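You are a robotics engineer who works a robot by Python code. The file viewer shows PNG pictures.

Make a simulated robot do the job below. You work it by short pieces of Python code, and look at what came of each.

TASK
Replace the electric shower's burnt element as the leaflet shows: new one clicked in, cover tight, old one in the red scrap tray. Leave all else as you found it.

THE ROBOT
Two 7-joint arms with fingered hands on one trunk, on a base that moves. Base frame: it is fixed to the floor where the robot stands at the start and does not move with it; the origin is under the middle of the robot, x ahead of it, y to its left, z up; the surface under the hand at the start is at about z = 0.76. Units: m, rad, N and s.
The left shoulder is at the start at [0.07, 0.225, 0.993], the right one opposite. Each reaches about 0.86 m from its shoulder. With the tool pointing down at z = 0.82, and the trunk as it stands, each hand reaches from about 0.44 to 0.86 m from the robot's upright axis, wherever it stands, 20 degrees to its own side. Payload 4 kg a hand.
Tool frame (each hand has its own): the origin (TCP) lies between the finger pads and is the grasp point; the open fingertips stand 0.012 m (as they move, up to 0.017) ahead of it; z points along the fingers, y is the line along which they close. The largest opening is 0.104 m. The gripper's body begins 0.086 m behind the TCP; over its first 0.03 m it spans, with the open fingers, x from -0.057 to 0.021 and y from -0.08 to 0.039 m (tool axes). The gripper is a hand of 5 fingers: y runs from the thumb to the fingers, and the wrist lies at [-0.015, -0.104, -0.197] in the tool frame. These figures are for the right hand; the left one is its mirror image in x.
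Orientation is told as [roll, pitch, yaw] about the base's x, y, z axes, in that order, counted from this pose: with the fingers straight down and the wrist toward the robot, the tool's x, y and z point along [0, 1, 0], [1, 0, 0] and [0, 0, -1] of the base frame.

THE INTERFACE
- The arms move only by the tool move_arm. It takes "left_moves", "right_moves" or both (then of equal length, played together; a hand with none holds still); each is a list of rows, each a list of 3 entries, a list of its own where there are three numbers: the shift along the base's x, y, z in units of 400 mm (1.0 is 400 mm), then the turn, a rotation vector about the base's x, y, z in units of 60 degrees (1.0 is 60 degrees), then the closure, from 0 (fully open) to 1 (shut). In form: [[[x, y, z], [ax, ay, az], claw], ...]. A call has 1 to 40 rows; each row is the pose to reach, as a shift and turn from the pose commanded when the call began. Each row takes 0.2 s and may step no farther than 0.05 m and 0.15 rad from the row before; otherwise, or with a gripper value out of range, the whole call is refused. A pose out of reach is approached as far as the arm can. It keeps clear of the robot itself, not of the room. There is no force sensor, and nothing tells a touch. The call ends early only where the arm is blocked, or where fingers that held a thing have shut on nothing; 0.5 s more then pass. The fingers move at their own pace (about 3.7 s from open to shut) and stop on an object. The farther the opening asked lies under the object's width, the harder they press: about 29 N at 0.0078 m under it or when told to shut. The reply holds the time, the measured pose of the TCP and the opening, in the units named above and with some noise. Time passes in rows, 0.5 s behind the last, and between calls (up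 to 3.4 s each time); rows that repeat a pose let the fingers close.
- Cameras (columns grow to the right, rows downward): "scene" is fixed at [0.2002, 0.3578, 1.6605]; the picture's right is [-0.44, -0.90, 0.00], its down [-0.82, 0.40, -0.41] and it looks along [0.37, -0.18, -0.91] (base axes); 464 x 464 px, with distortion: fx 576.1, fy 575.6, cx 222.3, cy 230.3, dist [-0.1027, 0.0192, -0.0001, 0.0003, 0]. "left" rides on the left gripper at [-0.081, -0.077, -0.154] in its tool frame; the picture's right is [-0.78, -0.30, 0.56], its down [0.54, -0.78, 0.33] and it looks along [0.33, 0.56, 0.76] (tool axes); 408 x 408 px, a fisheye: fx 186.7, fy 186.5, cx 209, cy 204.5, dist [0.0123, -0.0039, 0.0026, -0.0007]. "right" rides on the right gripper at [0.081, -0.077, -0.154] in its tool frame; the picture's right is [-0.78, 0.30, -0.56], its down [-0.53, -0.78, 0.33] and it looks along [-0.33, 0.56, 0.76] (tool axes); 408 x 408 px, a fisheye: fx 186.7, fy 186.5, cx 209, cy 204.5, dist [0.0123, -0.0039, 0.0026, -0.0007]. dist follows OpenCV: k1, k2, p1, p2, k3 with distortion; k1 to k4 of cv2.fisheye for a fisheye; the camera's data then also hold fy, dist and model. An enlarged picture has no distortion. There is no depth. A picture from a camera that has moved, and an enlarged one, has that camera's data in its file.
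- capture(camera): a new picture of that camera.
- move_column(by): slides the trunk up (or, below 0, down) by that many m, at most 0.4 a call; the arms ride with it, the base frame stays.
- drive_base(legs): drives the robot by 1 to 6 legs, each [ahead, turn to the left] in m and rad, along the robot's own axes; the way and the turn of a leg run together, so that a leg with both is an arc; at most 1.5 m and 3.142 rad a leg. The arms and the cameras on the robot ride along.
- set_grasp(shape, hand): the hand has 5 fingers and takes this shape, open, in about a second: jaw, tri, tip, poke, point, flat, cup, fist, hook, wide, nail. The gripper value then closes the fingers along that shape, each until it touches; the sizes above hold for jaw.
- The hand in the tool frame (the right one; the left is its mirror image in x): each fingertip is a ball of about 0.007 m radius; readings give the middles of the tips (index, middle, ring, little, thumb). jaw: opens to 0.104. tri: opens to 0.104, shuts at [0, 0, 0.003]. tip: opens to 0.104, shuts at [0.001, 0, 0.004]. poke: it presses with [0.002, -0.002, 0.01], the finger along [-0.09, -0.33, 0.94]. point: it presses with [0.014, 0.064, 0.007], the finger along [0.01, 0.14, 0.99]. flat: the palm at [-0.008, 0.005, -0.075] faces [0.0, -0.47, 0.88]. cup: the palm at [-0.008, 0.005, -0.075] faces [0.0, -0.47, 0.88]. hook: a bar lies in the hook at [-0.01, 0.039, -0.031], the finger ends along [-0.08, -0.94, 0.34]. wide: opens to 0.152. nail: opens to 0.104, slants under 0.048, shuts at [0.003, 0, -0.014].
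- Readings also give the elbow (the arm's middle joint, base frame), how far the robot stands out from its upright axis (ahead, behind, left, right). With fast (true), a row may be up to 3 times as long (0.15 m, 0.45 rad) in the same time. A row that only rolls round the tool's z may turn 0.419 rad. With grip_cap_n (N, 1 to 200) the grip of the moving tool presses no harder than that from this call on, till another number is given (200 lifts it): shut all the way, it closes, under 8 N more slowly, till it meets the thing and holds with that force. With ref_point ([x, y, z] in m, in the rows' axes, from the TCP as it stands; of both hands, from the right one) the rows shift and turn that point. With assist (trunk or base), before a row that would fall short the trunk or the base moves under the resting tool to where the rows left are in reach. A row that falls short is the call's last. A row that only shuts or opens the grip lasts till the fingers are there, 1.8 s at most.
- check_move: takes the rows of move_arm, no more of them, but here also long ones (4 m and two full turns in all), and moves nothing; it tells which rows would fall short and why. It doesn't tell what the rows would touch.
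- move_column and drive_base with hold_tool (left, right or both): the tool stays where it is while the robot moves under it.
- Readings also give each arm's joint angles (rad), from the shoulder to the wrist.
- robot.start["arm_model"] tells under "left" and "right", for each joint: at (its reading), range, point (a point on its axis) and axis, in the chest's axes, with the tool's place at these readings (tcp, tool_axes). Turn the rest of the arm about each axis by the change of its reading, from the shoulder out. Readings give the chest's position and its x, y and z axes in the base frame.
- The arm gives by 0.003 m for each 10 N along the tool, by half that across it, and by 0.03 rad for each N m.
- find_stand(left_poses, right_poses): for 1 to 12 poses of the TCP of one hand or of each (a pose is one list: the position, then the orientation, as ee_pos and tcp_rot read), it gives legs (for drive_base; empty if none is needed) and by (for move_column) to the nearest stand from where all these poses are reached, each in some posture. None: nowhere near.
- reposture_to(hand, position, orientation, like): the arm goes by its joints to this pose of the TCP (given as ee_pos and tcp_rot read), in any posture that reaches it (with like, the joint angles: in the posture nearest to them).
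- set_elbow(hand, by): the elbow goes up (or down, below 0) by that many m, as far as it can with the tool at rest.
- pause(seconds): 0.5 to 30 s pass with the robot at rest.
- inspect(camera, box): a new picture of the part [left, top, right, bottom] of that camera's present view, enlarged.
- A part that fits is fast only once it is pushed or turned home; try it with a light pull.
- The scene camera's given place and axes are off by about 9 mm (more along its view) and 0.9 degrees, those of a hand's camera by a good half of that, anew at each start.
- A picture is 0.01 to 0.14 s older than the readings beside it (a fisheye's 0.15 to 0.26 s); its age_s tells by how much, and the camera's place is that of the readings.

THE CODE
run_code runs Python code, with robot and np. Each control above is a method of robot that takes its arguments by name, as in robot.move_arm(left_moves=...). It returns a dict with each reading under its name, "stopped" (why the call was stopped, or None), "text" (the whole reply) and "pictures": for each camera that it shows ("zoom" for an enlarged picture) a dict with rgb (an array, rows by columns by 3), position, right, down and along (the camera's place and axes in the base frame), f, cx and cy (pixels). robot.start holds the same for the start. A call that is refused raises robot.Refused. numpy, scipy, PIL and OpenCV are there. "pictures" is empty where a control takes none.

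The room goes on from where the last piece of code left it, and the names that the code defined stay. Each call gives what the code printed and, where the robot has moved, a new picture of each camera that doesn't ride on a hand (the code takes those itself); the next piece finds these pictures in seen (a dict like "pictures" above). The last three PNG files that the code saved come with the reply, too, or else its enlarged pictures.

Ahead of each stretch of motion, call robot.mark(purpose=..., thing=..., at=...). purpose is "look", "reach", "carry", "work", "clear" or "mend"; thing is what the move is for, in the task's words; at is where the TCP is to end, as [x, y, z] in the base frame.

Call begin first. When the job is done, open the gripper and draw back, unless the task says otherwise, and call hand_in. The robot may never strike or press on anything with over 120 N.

Request:
begin()

```text
The code runs in /workdir/runs/start0.
t: 0.0
left_ee_pos: [0.3628, 0.4906, 0.912]
left_tcp_rot: [-0.004, 0.0, 0.0]
left_width: 0.1037
left_shape: jaw
left_fingertips: [[-0.006, 0.0582, 0.0032], [0.011, 0.0591, 0.0042], [0.0272, 0.0604, -0.0002], [0.043, 0.0572, -0.0191], [-0.0002, -0.0589, 0.0023]]
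left_joint angles: [-0.145, 1.138, 0.97, 2.084, 1.368, -1.827, 0.148]
left_elbow: [0.0621, 0.5288, 0.8663]
right_ee_pos: [0.5069, 0.0382, 1.0117]
right_tcp_rot: [0.0, -0.001, 0.0]
right_width: 0.1037
right_shape: jaw
right_fingertips: [[0.0055, 0.0584, 0.0032], [-0.0109, 0.0584, 0.004], [-0.0281, 0.0588, -0.0002], [-0.0431, 0.0572, -0.0187], [-0.0004, -0.0589, 0.0013]]
right_joint angles: [1.939, 0.199, -1.319, 1.63, -1.836, 1.775, -1.772]
right_elbow: [0.375, -0.2715, 1.1152]
trunk travel left (down, up): [-0.488, 0.452]
robot x, y, heading: [-0.0002, -0.0006, 0.001]
stands out: [0.583, 0.27, 0.596, 0.335]
chest position: [-0.0001, 0.0003, 0.993]
chest axes: [[1.0, 0.0, -0.0001], [0.0, 1.0, -0.0002], [0.0001, 0.0002, 1.0]]
at 0 s; pictures: scene
```

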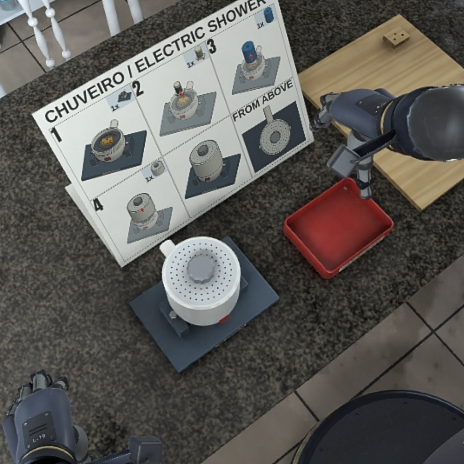

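```python
from PIL import Image
import numpy as np, cv2
def save(p,name):
    Image.fromarray(np.asarray(p['rgb']).astype(np.uint8)).save(name)
r=robot.inspect(camera="scene",box=[30,60,190,220]); save(r['pictures']['zoom'],'a.png')
print(r['text'])
r=robot.inspect(camera="scene",box=[150,0,310,160]); save(r['pictures']['zoom'],'b.png')
r=robot.inspect(camera="scene",box=[90,120,250,280]); save(r['pictures']['zoom'],'c.png')
print(r['pictures']['zoom']['rgb'].shape)
print(robot.start.keys())
```

```text
2.83 times; it has an f, cx and cy of its own
(464, 464, 3)
dict_keys(['stopped', 'text', 't', 'left_ee_pos', 'left_tcp_rot', 'left_width', 'left_shape', 'left_fingertips', 'left_joint angles', 'left_elbow', 'right_ee_pos', 'right_tcp_rot', 'right_width', 'right_shape', 'right_fingertips', 'right_joint angles', 'right_elbow', 'trunk travel left (down, up)', 'robot x, y, heading', 'stands out', 'chest position', 'chest axes', 'pictures', 'arm_model'])
at 0 s; pictures: a.png, b.png, c.png
```

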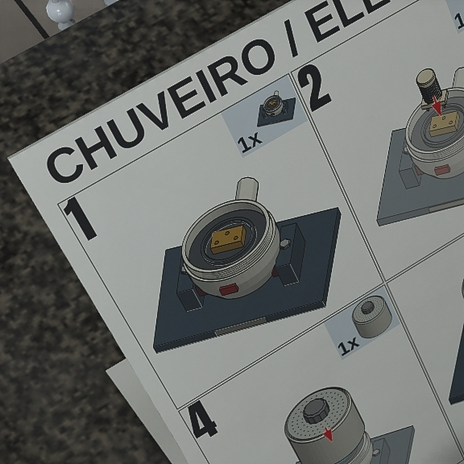

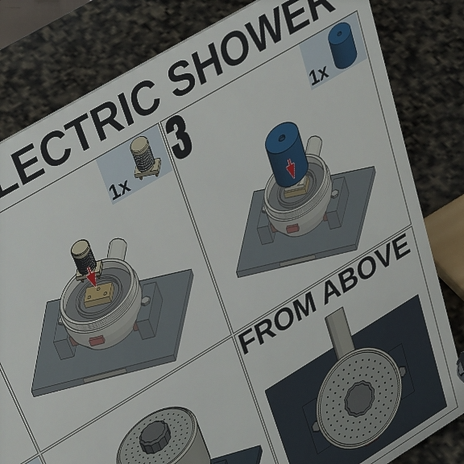

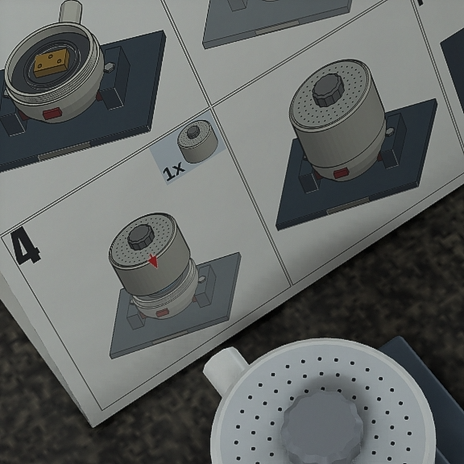

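```python
def zoom(cam,box,name,scale=2):
    r=robot.inspect(camera=cam,box=box); p=r['pictures']['zoom']
    im=Image.fromarray(np.asarray(p['rgb']).astype(np.uint8))
    im.resize((im.width*scale,im.height*scale),Image.LANCZOS).save(name)
    return p
z1=zoom("scene",[72,105,152,185],'a.png')
z2=zoom("scene",[145,40,235,130],'b.png')
z3=zoom("scene",[205,0,300,95],'c.png')
```

```text
at 0 s; pictures: a.png, b.png, c.png
```

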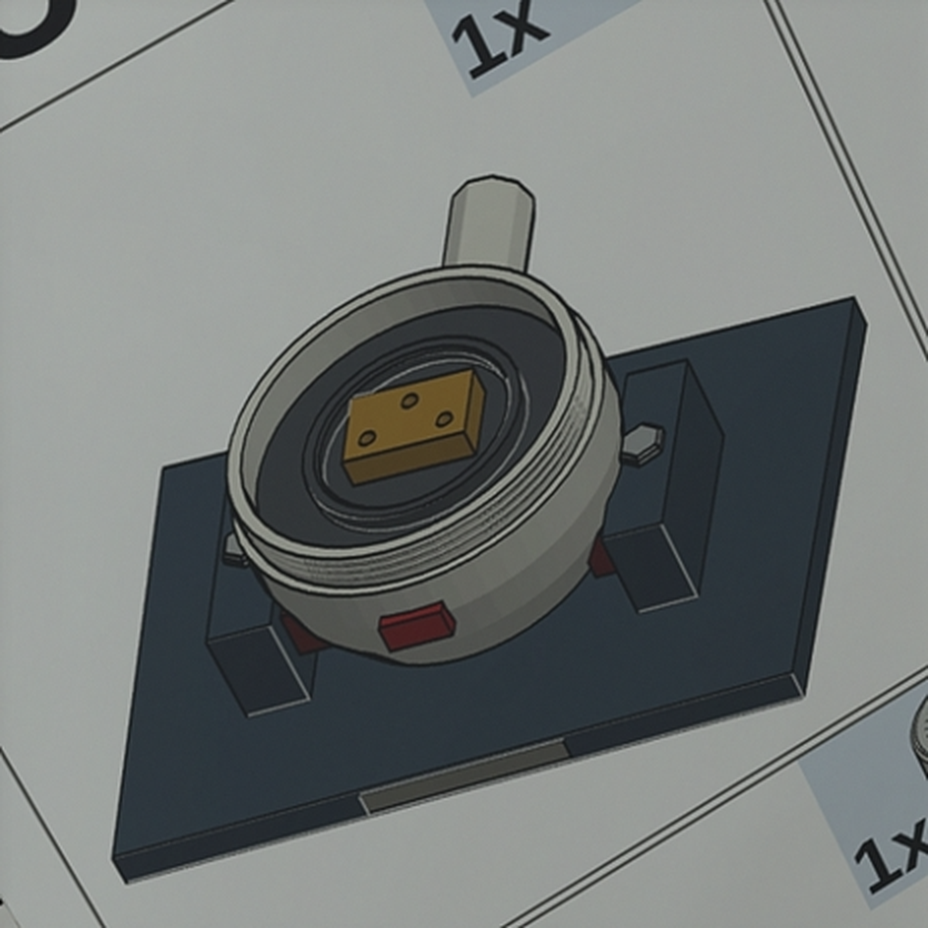

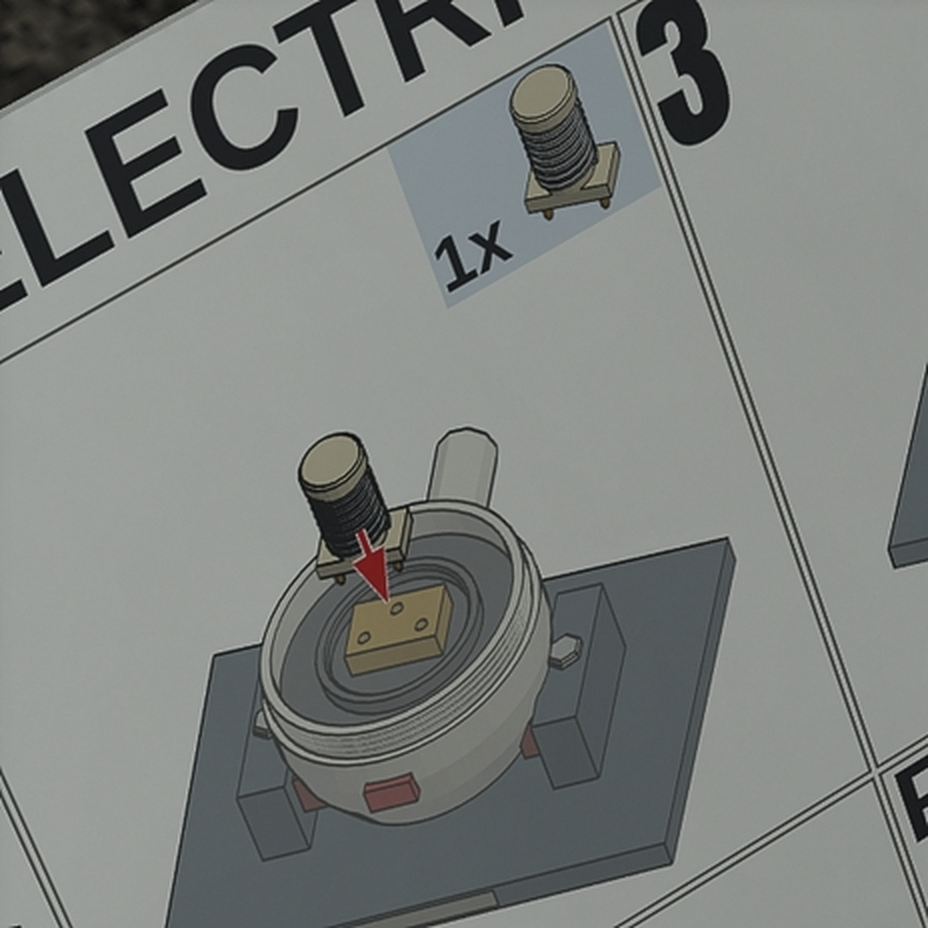

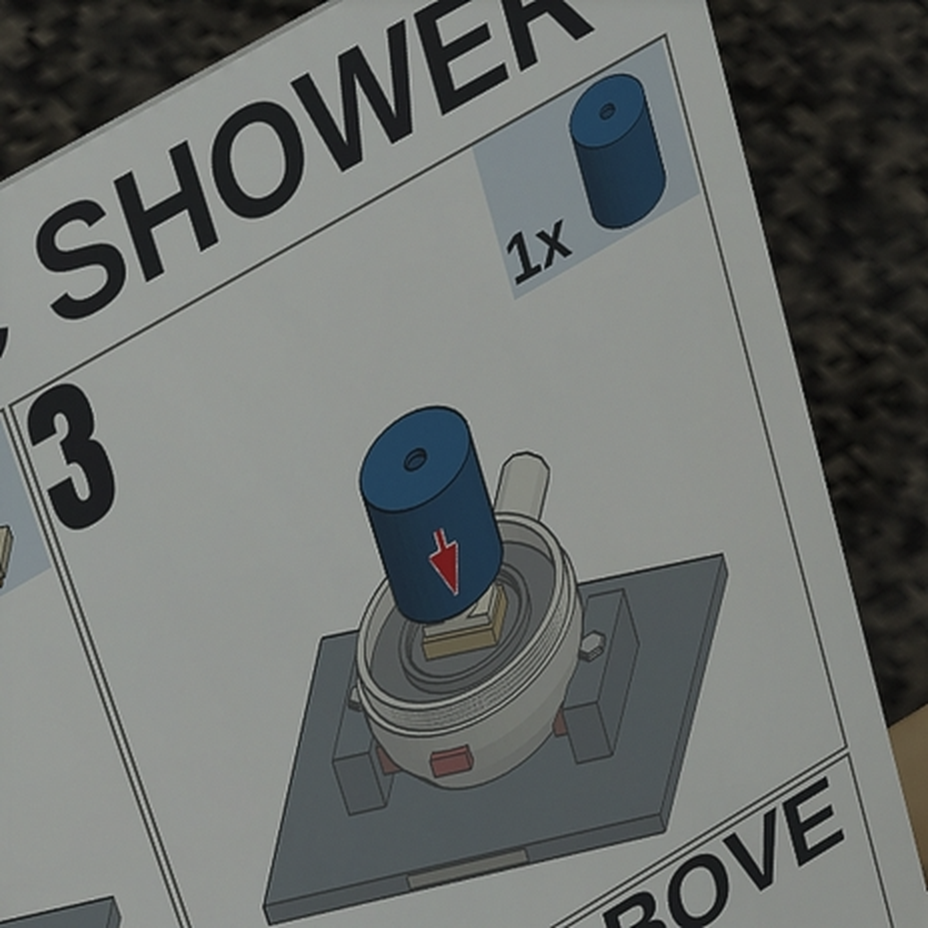

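```python
zs=zoom("scene",[125,215,285,375],'a.png')
zb=zoom("scene",[300,0,464,164],'b.png')
pr=robot.capture(camera="right")['pictures']['right']; pl=robot.capture(camera="left")['pictures']['left']
Image.fromarray(np.hstack([pl['rgb'],pr['rgb']])).resize((1632,816),Image.LANCZOS).save('c.png')
print({k:v for k,v in pr.items() if k!='rgb'})
print({k:v for k,v in zs.items() if k!='rgb'})
print({k:v for k,v in robot.start['pictures']['scene'].items() if k!='rgb'})
print(robot.start['arm_model'])
```

```text
{'position': array([0.4309, 0.1207, 1.1668]), 'right': array([ 0.2965, -0.7756,  0.5571]), 'down': array([-0.7766, -0.5353, -0.332 ]), 'along': array([ 0.5558, -0.3343, -0.7612]), 'f': 186.7, 'cx': 209.0, 'cy': 204.5, 'fy': 186.5, 'dist': array([ 0.0123, -0.0039,  0.0026, -0.0007]), 'model': 'fisheye', 'age_s': 0.209}
{'position': array([0.2002, 0.3578, 1.6605]), 'right': array([-0.4397, -0.8981,  0.    ]), 'down': array([-0.8184,  0.4007, -0.4119]), 'along': array([ 0.37  , -0.1811, -0.9112]), 'f': 1653.8, 'cx': 282.3, 'cy': 44.0, 'age_s': 0.119}
{'position': array([0.2002, 0.3578, 1.6605]), 'right': array([-0.4397, -0.8981,  0.    ]), 'down': array([-0.8184,  0.4007, -0.4119]), 'along': array([ 0.37  , -0.1811, -0.9112]), 'f': 576.1, 'cx': 222.3, 'cy': 230.3, 'fy': 575.6, 'dist': array([-1.027e-01,  1.920e-02, -1.000e-04,  3.000e-04,  0.000e+00]), 'model': 'radial', 'age_s': 0.119}
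{'left': {'at': [-0.14556, 1.13761, 0.97093, 2.08375, 1.36816, -1.82753, 0.14923], 'range': [[-1.15192, 2.96706], [-0.40143, 2.56563], [-2.56563, 2.56563], [0.03491, 2.51327], [-2.86234, 2.86234], [-2.00713, 2.00713], [-3.00197, 3.00197]], 'point': [[0.0699, 0.1548, 0.0001], [0.0699, 0.2248, 0.0001], [0.0638, 0.3147, -0.041], [0.0631, 0.5313, -0.1237], [0.1292, 0.5362, -0.0472], [0.258, 0.5059, 0.1169], [0.2911, 0.5059, 0.0729]], 'axis': [[0.0, -1.0, -0.0002], [0.9895, 0.0, -0.1448], [0.0608, -0.9077, 0.4152], [0.7426, -0.2369, -0.6265], [-0.611, 0.1437, -0.7785], [-0.1194, -0.9889, -0.0888], [-0.6018, 0.0009, 0.7987]], 'slides': [False, False, False, False, False, False, False], 'tcp': [0.3625, 0.4907, -0.0804], 'tool_axes': [[0.0006, 1.0, -0.0007], [1.0, -0.0006, -0.0001], [-0.0001, -0.0007, -1.0]]}, 'right': {'at': [1.93836, 0.19914, -1.31964, 1.63014, -1.83644, 1.7743, -1.77238], 'range': [[-1.15192, 2.96706], [-0.40143, 2.56563], [-2.56563, 2.56563], [0.03491, 2.51327], [-2.86234, 2.86234], [-2.00713, 2.00713], [-3.00197, 3.00197]], 'point': [[0.0699, -0.1552, 0.0], [0.0699, -0.2252, 0.0], [0.1604, -0.2448, 0.0349], [0.3735, -0.2715, 0.1223], [0.3953, -0.1791, 0.1575], [0.4027, 0.0231, 0.2164], [0.4358, 0.0231, 0.1725]], 'axis': [[0.0, -1.0, -0.0002], [0.3595, 0.0002, -0.9331], [0.9147, -0.1978, 0.3524], [-0.3941, -0.2438, 0.8861], [0.035, 0.9595, 0.2795], [-0.7827, 0.2003, -0.5894], [0.6016, 0.0001, -0.7988]], 'slides': [False, False, False, False, False, False, False], 'tcp': [0.5071, 0.0381, 0.0191], 'tool_axes': [[0.0, 1.0, 0.0001], [1.0, 0.0, -0.0003], [-0.0003, 0.0001, -1.0]]}}
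at 0 s; pictures: a.png, b.png, c.png
```

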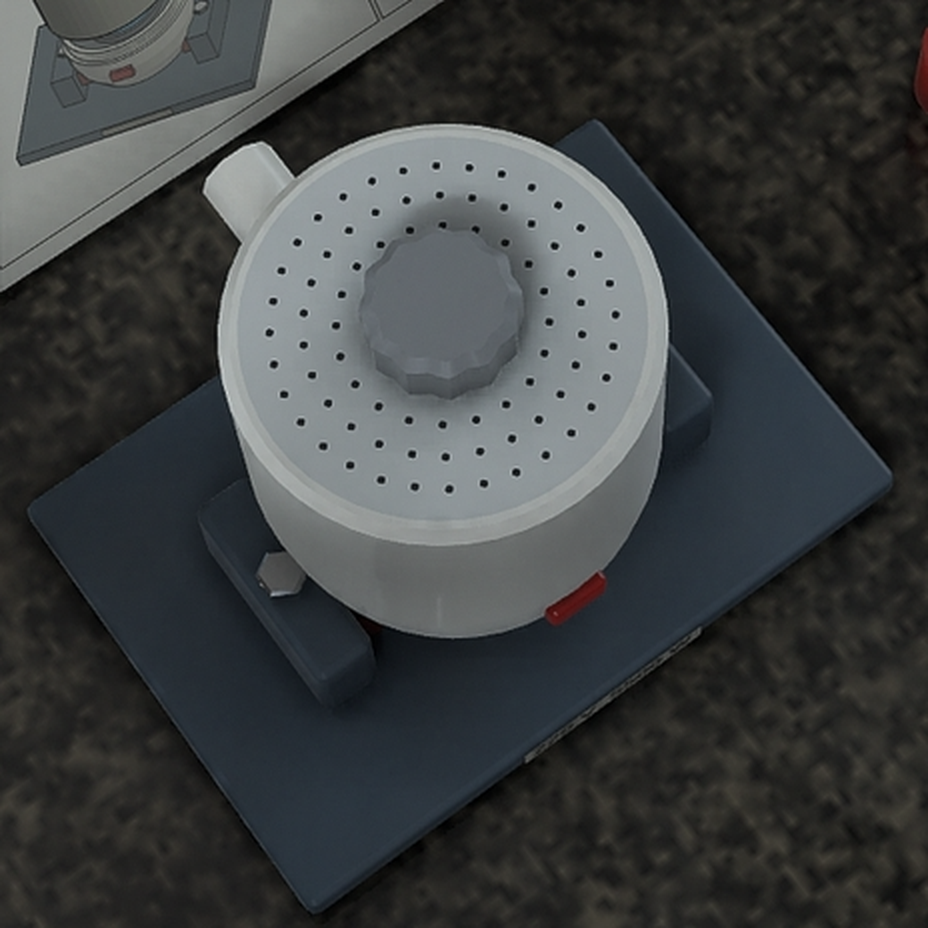

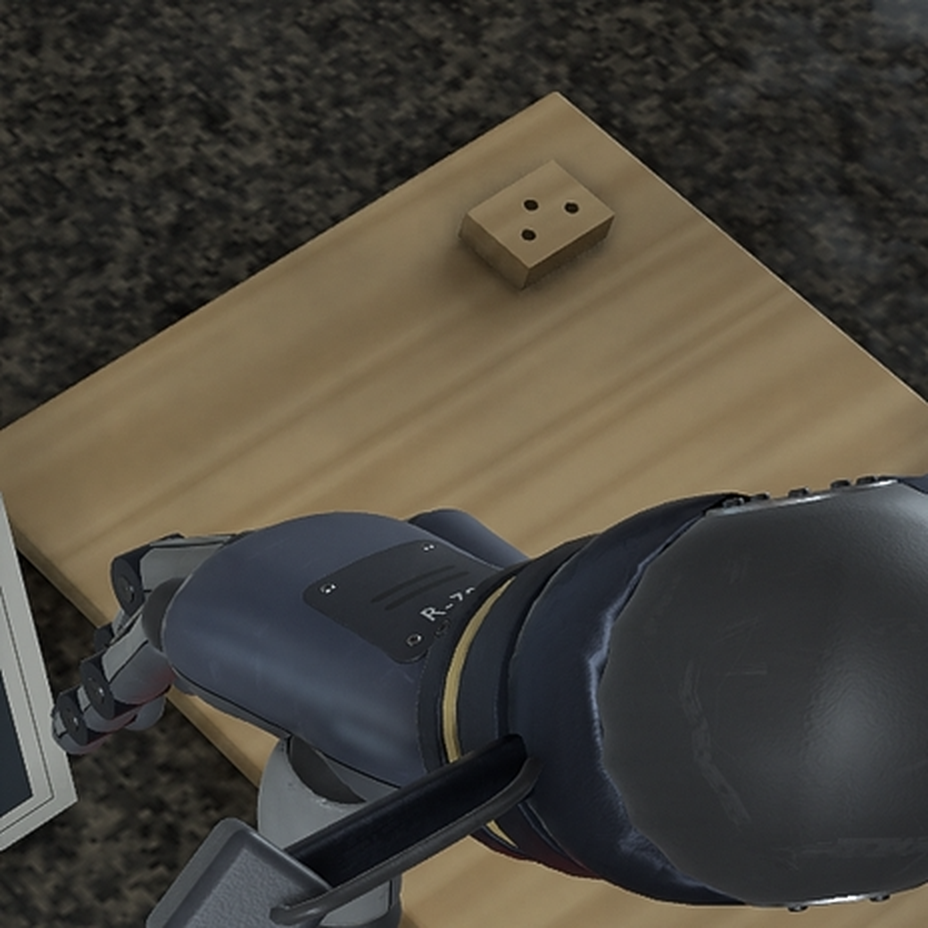

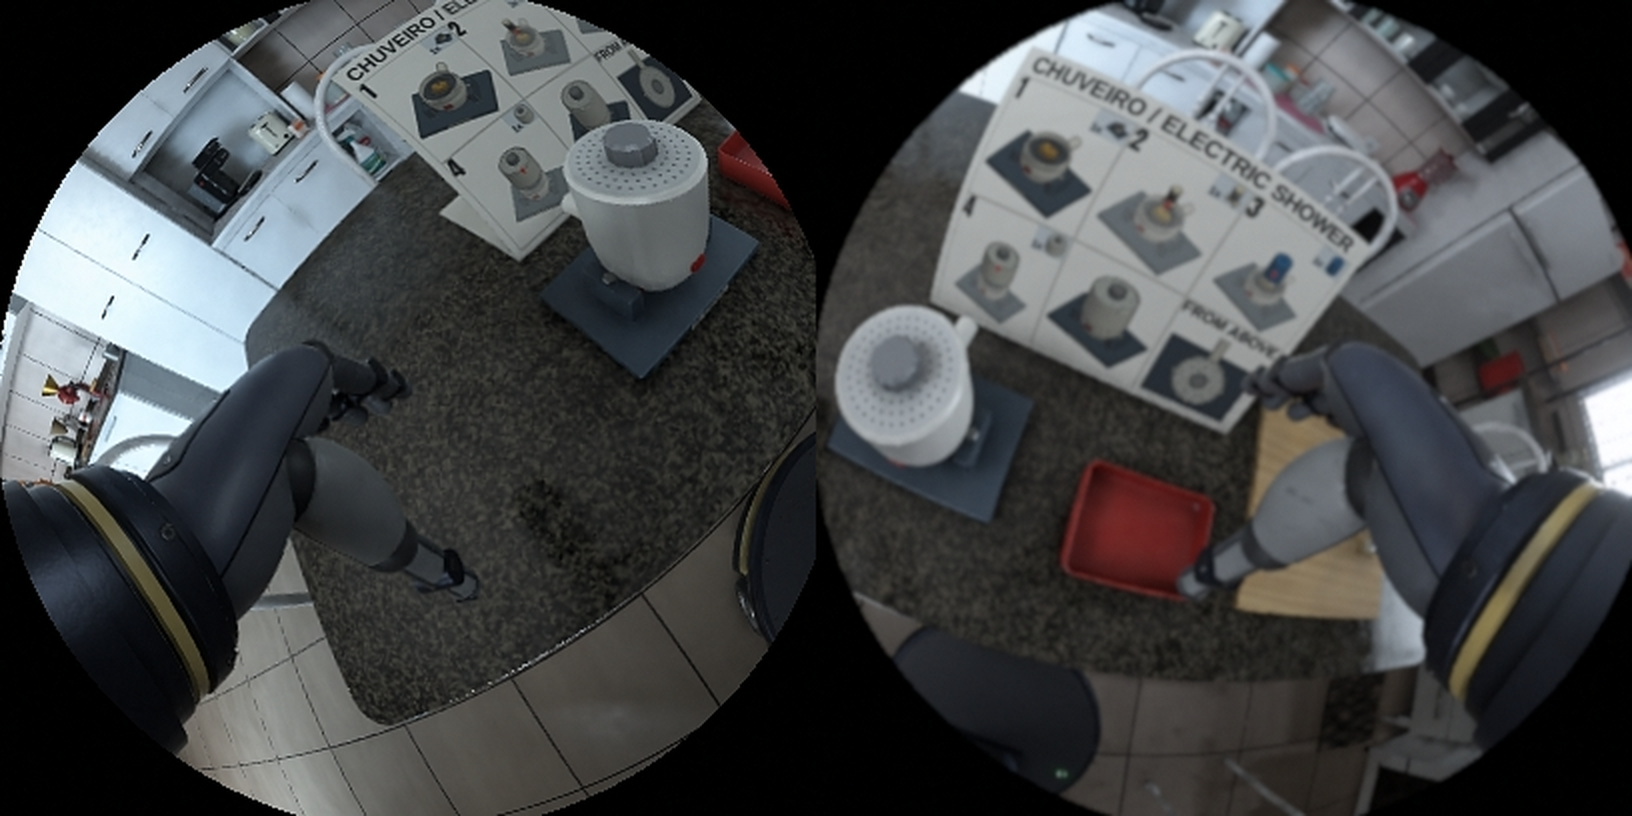

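```python
zr1=zoom("right",[200,200,320,320],'a.png')
zr2=zoom("right",[0,140,120,270],'b.png')
zl1=zoom("left",[260,50,390,195],'c.png')
for z in (zr1,zr2,zl1): print({k:v for k,v in z.items() if k!='rgb'}, z['rgb'].shape)
```

```text
{'position': array([0.4309, 0.1207, 1.1668]), 'right': array([ 0.2965, -0.7756,  0.5571]), 'down': array([-0.7766, -0.5353, -0.332 ]), 'along': array([ 0.5558, -0.3343, -0.7612]), 'f': 479.0, 'cx': 27.4, 'cy': 13.0, 'age_s': 0.209} (408, 408, 3)
{'position': array([0.4309, 0.1207, 1.1668]), 'right': array([ 0.2965, -0.7756,  0.5571]), 'down': array([-0.7766, -0.5353, -0.332 ]), 'along': array([ 0.5558, -0.3343, -0.7612]), 'f': 95.1, 'cx': 203.8, 'cy': 203.8, 'age_s': 0.209} (408, 408, 3)
{'position': array([0.2862, 0.4091, 1.0671]), 'right': array([-0.2963, -0.7768, -0.5556]), 'down': array([-0.7771,  0.5343, -0.3327]), 'along': array([ 0.5553,  0.3332, -0.762 ]), 'f': 195.0, 'cx': -10.4, 'cy': 418.0, 'age_s': 0.195} (408, 408, 3)
at 0 s; pictures: a.png, b.png, c.png
```

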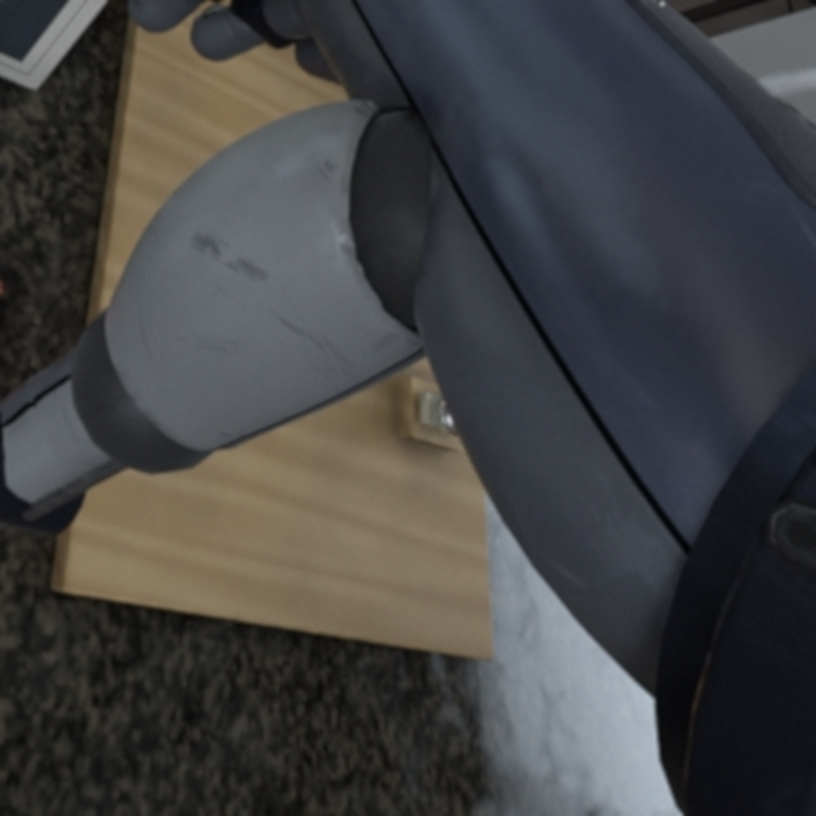

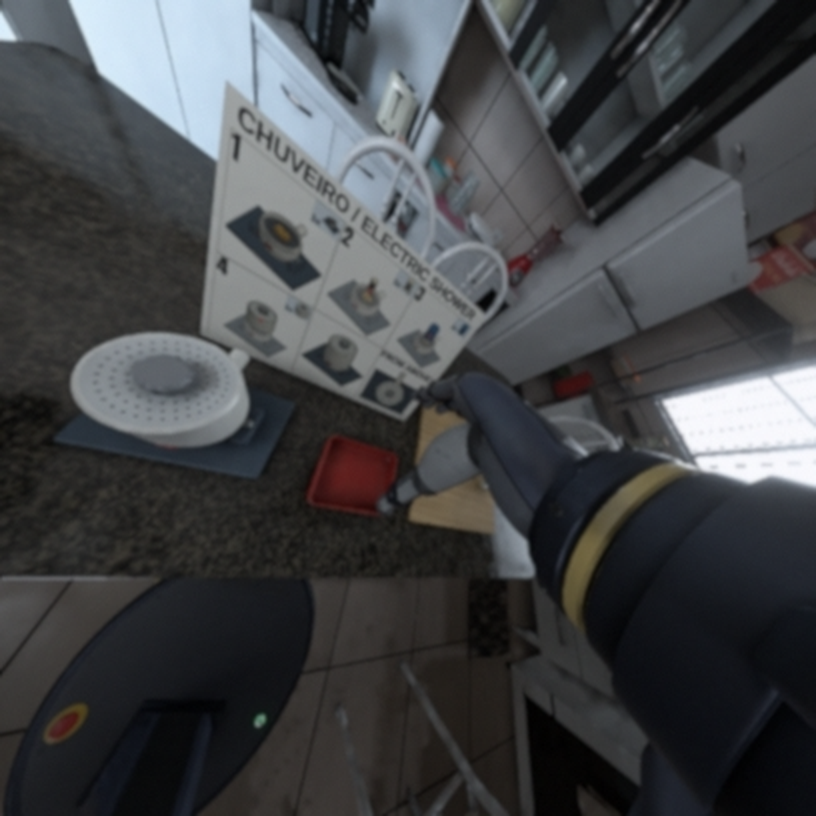

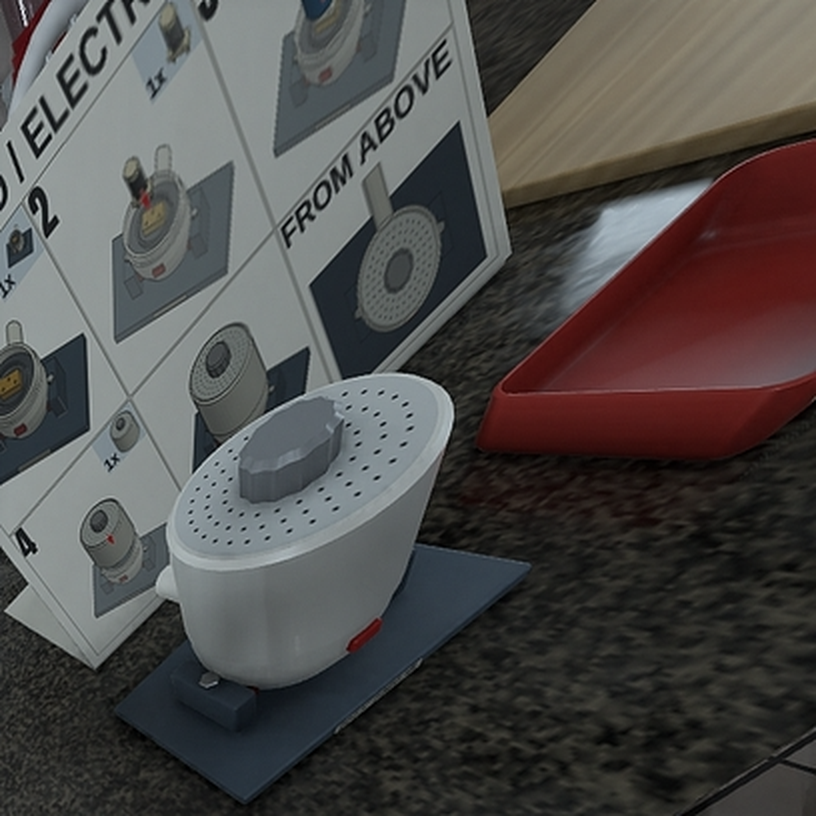

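```python
from scipy.spatial.transform import Rotation as Rot
from scipy.optimize import least_squares
np.set_printoptions(precision=4,suppress=True)
def camR(p): 
    M=np.array([p['right'],p['down'],p['along']],float)
    U,S,Vt=np.linalg.svd(M); return U@Vt
def ray(p,u,v):
    f=p['f']; fy=p.get('fy',f)
    K=np.array([[f,0,p['cx']],[0,fy,p['cy']],[0,0,1.]])
    pt=np.array([[[u,v]]],float)
    m=p.get('model')
    if m=='fisheye': xy=cv2.fisheye.undistortPoints(pt,K,np.array(p['dist'],float).reshape(4,1))[0,0]
    elif m=='radial': xy=cv2.undistortPoints(pt,K,np.array(p['dist'],float))[0,0]
    else: xy=np.array([(u-p['cx'])/f,(v-p['cy'])/fy])
    d=camR(p).T@np.array([xy[0],xy[1],1.]); return np.array(p['position'],float),d/np.linalg.norm(d)
def proj(p,X):
    X=np.atleast_2d(np.array(X,float)); c=(X-np.array(p['position']))@camR(p).T
    f=p['f']; fy=p.get('fy',f); m=p.get('model')
    if m=='fisheye':
        r=np.hypot(c[:,0],c[:,1]); th=np.arctan2(r,c[:,2]); k=p['dist']
        td=th*(1+k[0]*th**2+k[1]*th**4+k[2]*th**6+k[3]*th**8)
        x=c[:,0]/np.maximum(r,1e-12)*td; y=c[:,1]/np.maximum(r,1e-12)*td
    else:
        x=c[:,0]/c[:,2]; y=c[:,1]/c[:,2]
        if m=='radial':
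            k1,k2,p1,p2,k3=p['dist']; r2=x*x+y*y; s=1+k1*r2+k2*r2**2+k3*r2**3
            x,y=x*s+2*p1*x*y+p2*(r2+2*x*x), y*s+p1*(r2+2*y*y)+2*p2*x*y
    return np.stack([f*x+p['cx'],fy*y+p['cy']],1)
def onz(p,u,v,z):
    o,d=ray(p,u,v); return o+d*(z-o[2])/d[2]
def tri(obs):
    A=np.zeros((3,3));b=np.zeros(3);rs=[]
    for p,u,v in obs:
        o,d=ray(p,u,v); M=np.eye(3)-np.outer(d,d); A+=M;b+=M@o; rs.append((o,M))
    X=np.linalg.solve(A,b); return X,[np.linalg.norm(M@(X-o)) for o,M in rs]
def h(u,v,s=2): return ((u+.5)/s-.5,(v+.5)/s-.5)
print('knob top',tri([(zs,*h(441,300)),(zl1,*h(291,436)),(zr2,*h(160,372))]))
print('plate near-left corner',tri([(zs,*h(313,908)),(zl1,*h(243,799))]))
print('plate far-left corner',tri([(zs,*h(28,510)),(zl1,*h(115,710))]))
print('plate near-right corner',tri([(zs,*h(892,477)),(zl1,*h(531,565)),(zr2,*h(258,475))]))
print('plate far-right corner',tri([(zs,*h(594,119)),(zr2,*h(295,402))]))
sc0=robot.start['pictures']['scene']
for nm,(u,v) in dict(tray1=(284,222),tray2=(349,178),tray3=(394,222),tray4=(329,275)).items(): print(nm,onz(sc0,u,v,0.79))
for nm,(u,v) in dict(b1=(398,14),b2=(419,208),b3=(300,76),lf1=(123,266),lf2=(313,140),lf0=(65,187)).items(): print(nm,onz(sc0,u,v,0.77))
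print(onz(zb,*h(540,215),0.79), onz(zr1,*h(445,415),0.80))
```

```text
knob top (array([0.4794, 0.2605, 0.9122]), [np.float64(0.011809440531523014), np.float64(0.004654831272908265), np.float64(0.007943391030526593)])
plate near-left corner (array([0.3702, 0.3525, 0.8342]), [np.float64(0.008429401384296894), np.float64(0.00842940138429699)])
plate far-left corner (array([0.4979, 0.3739, 0.8116]), [np.float64(0.0022872242763711526), np.float64(0.0022872242763711716)])
plate near-right corner (array([0.435 , 0.1479, 0.7607]), [np.float64(0.018282611442725364), np.float64(0.007943494705915433), np.float64(0.01084270118775089)])
plate far-right corner (array([0.5699, 0.1742, 0.7551]), [np.float64(0.013922545033627774), np.float64(0.013922545033627554)])
tray1 [0.522  0.0855 0.79  ]
tray2 [ 0.5465 -0.0571  0.79  ]
tray3 [ 0.4403 -0.0817  0.79  ]
tray4 [0.4073 0.0654 0.79  ]
b1 [ 0.8481 -0.3709  0.77  ]
b2 [ 0.449  -0.1467  0.77  ]
b3 [ 0.792  -0.1006  0.77  ]
lf1 [0.5757 0.357  0.77  ]
lf2 [ 0.6521 -0.0488  0.77  ]
lf0 [0.76   0.3941 0.77  ]
[ 0.7849 -0.3181  0.79  ] [ 0.629  -0.3545  0.8   ]
at 0 s; pictures: none, as the robot has not moved
```

```python
R0=np.array([[0,1,0],[1,0,0],[0,0,-1.]]).T
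def toolR(rpy): return Rot.from_euler('xyz',rpy).as_matrix()@R0
def tips(st,hand):
    return np.array(st[hand+'_ee_pos'])+np.array(st[hand+'_fingertips'])@toolR(st[hand+'_tcp_rot']).T
def draw(p,name,pts=None,scale=2,lines=None,gain=1.0,col=(0,255,0)):
    im=np.clip(np.asarray(p['rgb']).astype(float)*gain,0,255).astype(np.uint8)
    im=cv2.resize(im,None,fx=scale,fy=scale,interpolation=cv2.INTER_CUBIC)
    if pts is not None:
        for u,v in proj(p,pts):
            c=(int(round((u+.5)*scale-.5)),int(round((v+.5)*scale-.5)))
            if abs(c[0])<5000 and abs(c[1])<5000: cv2.drawMarker(im,c,col,cv2.MARKER_CROSS,9,1)
    if lines is not None:
        for L in lines:
            q=((proj(p,L)+.5)*scale-.5)
            cv2.polylines(im,[np.round(q*16).astype(np.int32)],False,col,1,cv2.LINE_AA,4)
    if name: Image.fromarray(im).save(name)
    return im
st0=robot.start
def insp(cam,box): return robot.inspect(camera=cam,box=[int(b) for b in box])['pictures']['zoom']
zsL=insp('scene',[0,360,100,460]); zsR=insp('scene',[295,105,395,205])
a=draw(zsL,None,tips(st0,'left'),gain=1.8); b=draw(zsR,None,tips(st0,'right'),gain=1.8)
Image.fromarray(np.hstack([a,b])).save('a.png')
zlL=insp('left',[140,170,280,310]); zrR=insp('right',[150,170,290,310])
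a=draw(zlL,None,tips(st0,'left'),gain=1.8); b=draw(zrR,None,tips(st0,'right'),gain=1.5)
Image.fromarray(np.hstack([a,b])).save('b.png')
```

```text
at 0 s; pictures: a.png, b.png
```

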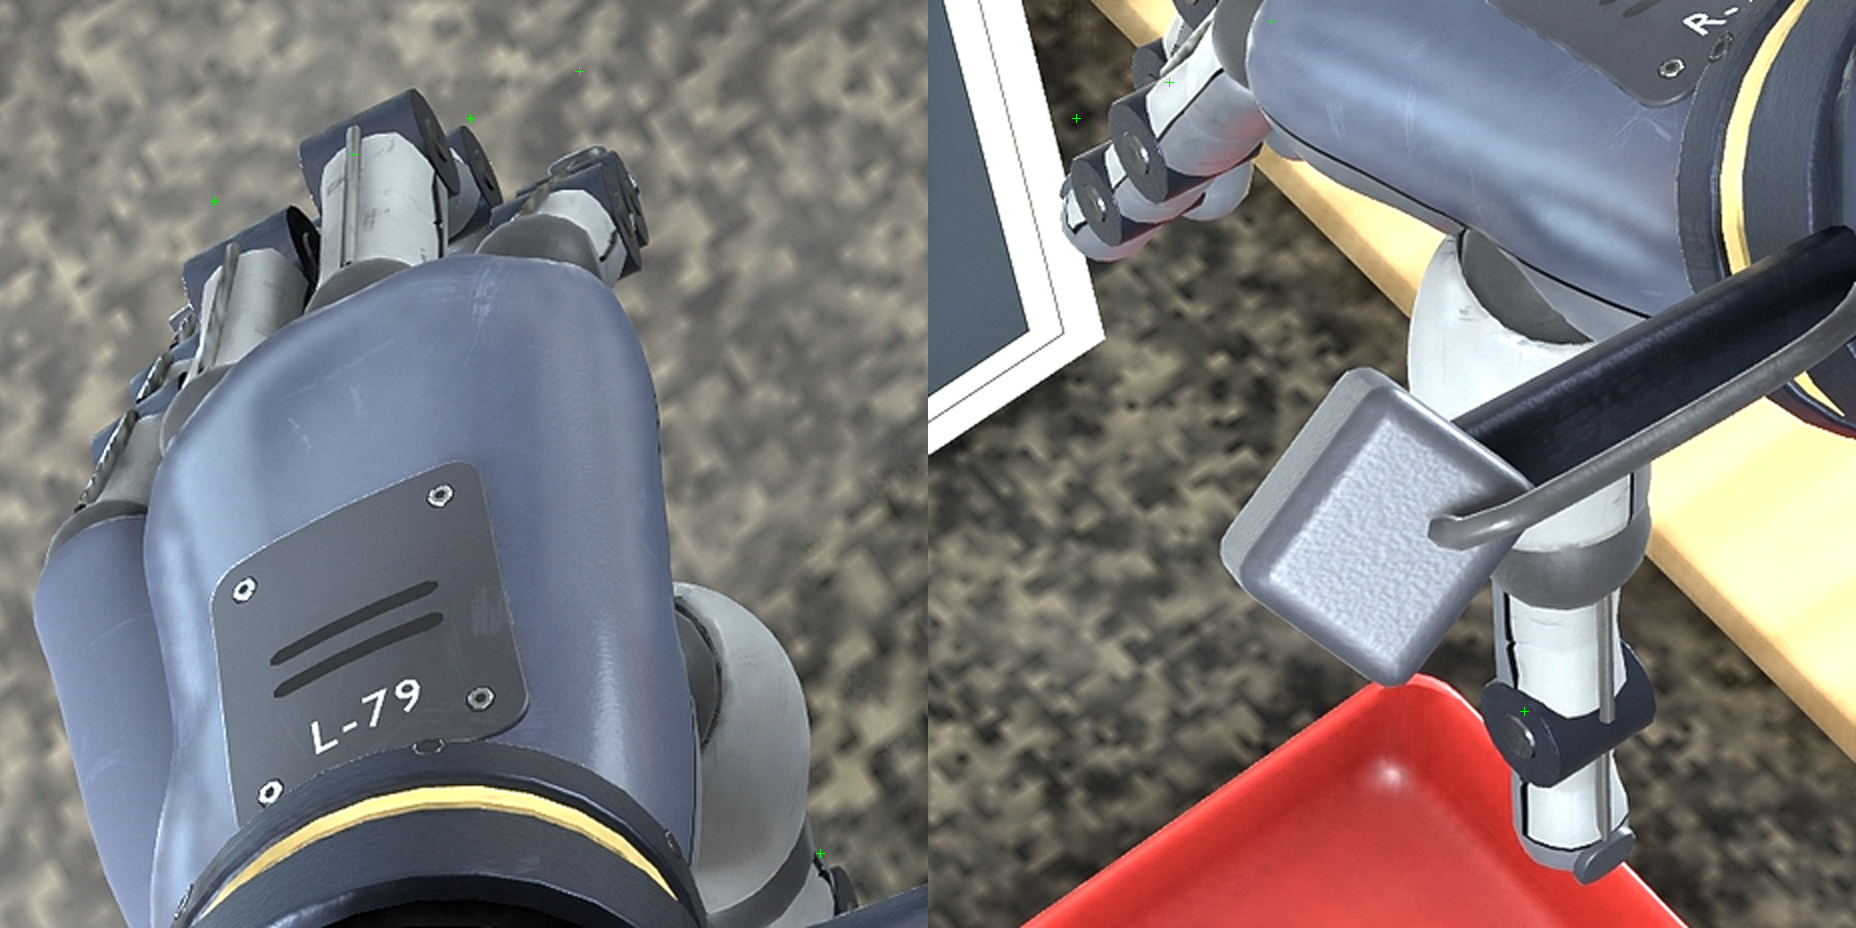

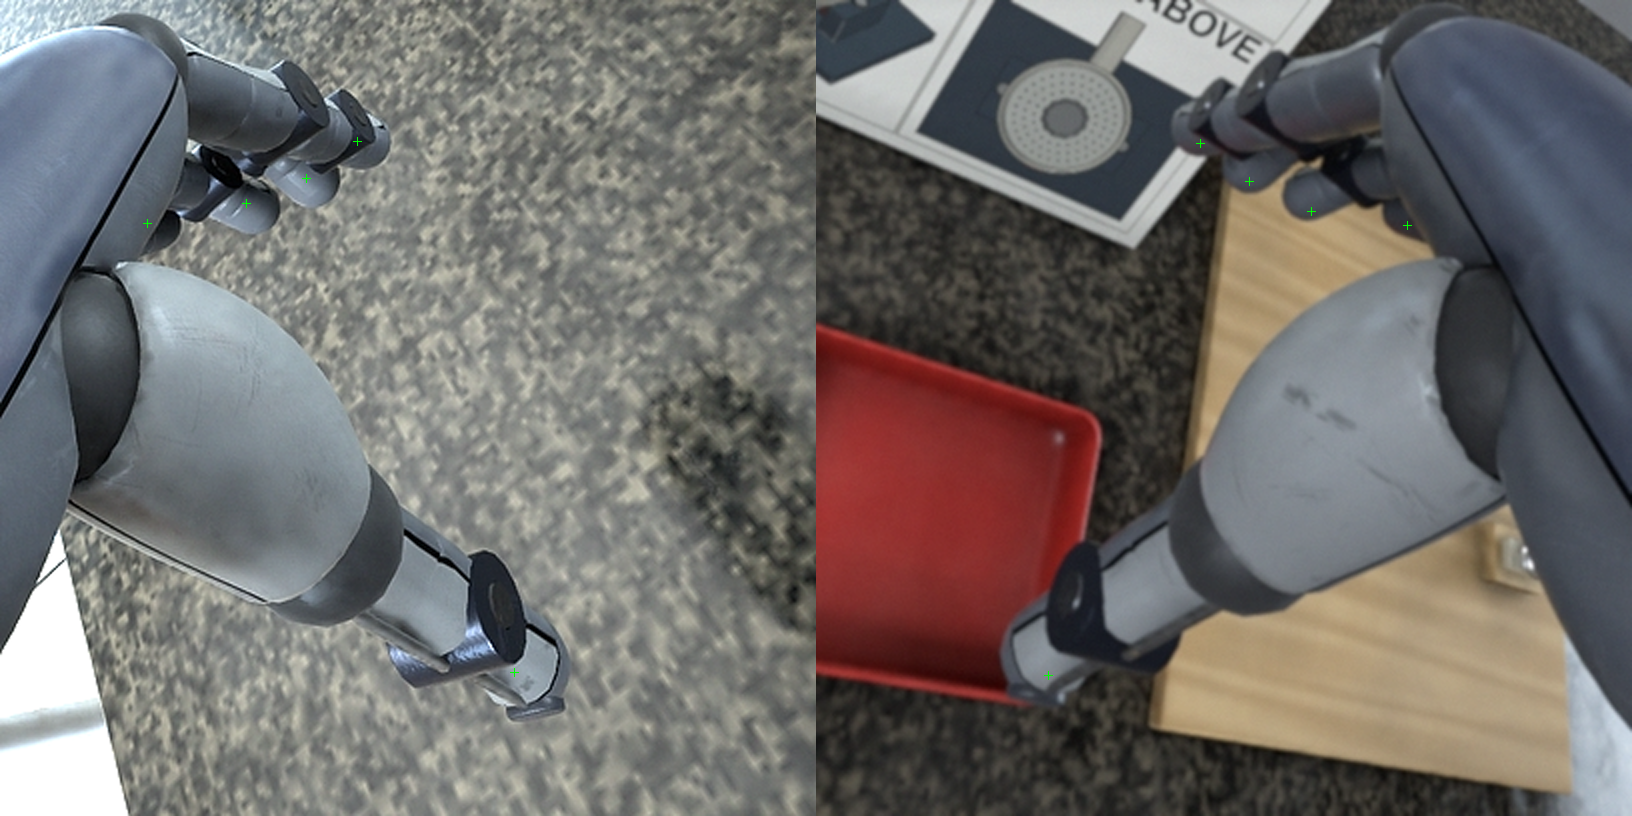

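```python
import time
for i in range(3):
    r=robot.capture(camera='left'); p=r['pictures']['left']; print(p['position'],p['right'],p['along'],{k:v for k,v in r.items() if k not in('pictures',)})
def pano(cam,region,size,step=None):
    step=step or int(size*0.85); x0,y0,x1,y1=region; W=464 if cam=='scene' else 408
    xs=np.unique(np.clip(np.arange(x0,max(x1-size,x0)+step,step),0,W-size)); ys=np.unique(np.clip(np.arange(y0,max(y1-size,y0)+step,step),0,W-size))
    out=[]
    for y in ys:
        for x in xs:
            try: z=insp(cam,[x,y,x+size,y+size]); z['cam']=cam; out.append(z)
            except robot.Refused as e: pass
    return out
t=time.time()
PS0=pano('scene',[0,0,464,464],120); print(len(PS0),time.time()-t)
PL0=pano('left',[130,10,400,350],70); print(len(PL0),time.time()-t)
PR0=pano('right',[10,20,300,340],70); print(len(PR0),time.time()-t)
Image.fromarray(np.zeros((8,8,3),np.uint8)).save('a.png')
```

```text
[0.2862 0.4091 1.0671] [-0.2963 -0.7768 -0.5556] [ 0.5553  0.3332 -0.762 ] {'stopped': None, 'text': 'taken', 'taken': ''}
[0.2862 0.4091 1.0671] [-0.2963 -0.7768 -0.5556] [ 0.5553  0.3332 -0.762 ] {'stopped': None, 'text': 'taken', 'taken': ''}
[0.2862 0.4091 1.0671] [-0.2963 -0.7768 -0.5556] [ 0.5553  0.3332 -0.762 ] {'stopped': None, 'text': 'taken', 'taken': ''}
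25 11.36631727218628
30 25.90437150001526
30 39.56500959396362
at 0 s; pictures: a.png
```

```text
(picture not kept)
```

```python
CAL={'scene':np.zeros(6),'left':np.zeros(6),'right':np.zeros(6)}
def cor(p,cam=None,cal=None):
    cam=cam or p['cam']; c=(cal or CAL)[cam]
    R=camR(p); q=dict(p); q['position']=np.array(p['position'])+R.T@c[:3]
    R2=Rot.from_rotvec(c[3:]).as_matrix().T@R
    q['right'],q['down'],q['along']=R2; return q
def rectify(P,O,ex,ey,nx,ny,res,corr=True):
    jj,ii=np.meshgrid(np.arange(nx),np.arange(ny))
    X=np.array(O)+res*(jj.reshape(-1,1)*np.array(ex)+ii.reshape(-1,1)*np.array(ey))
    out=np.zeros((ny,nx,3),np.float32); best=np.zeros((ny,nx))
    for p in P:
        q=cor(p) if corr else p; uv=proj(q,X); W=p['rgb'].shape[0]
        zc=(X-q['position'])@np.array(q['along'])
        ok=((uv>2)&(uv<W-3)).all(1)&(zc>0); ok=ok.reshape(ny,nx)
        if not ok.any(): continue
        uv=np.clip(uv,-10,W+10)
        im=cv2.remap(np.asarray(p['rgb']).astype(np.float32),uv[:,0].reshape(ny,nx).astype(np.float32),uv[:,1].reshape(ny,nx).astype(np.float32),cv2.INTER_CUBIC)
        m=ok&(p['f']>best); out[m]=im[m]; best[m]=p['f']
    return np.clip(out,0,255)
O=[0.85,0.65,0.76];ex=[0,-1,0];ey=[-1,0,0]
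ims=[rectify(P,O,ex,ey,900,620,0.001) for P in (PS0,PL0,PR0)]
for n,im in zip('abc',ims): Image.fromarray(np.clip(im*1.5,0,255).astype(np.uint8)).save(n+'.png')
```

```text
at 0 s; pictures: a.png, b.png, c.png
```

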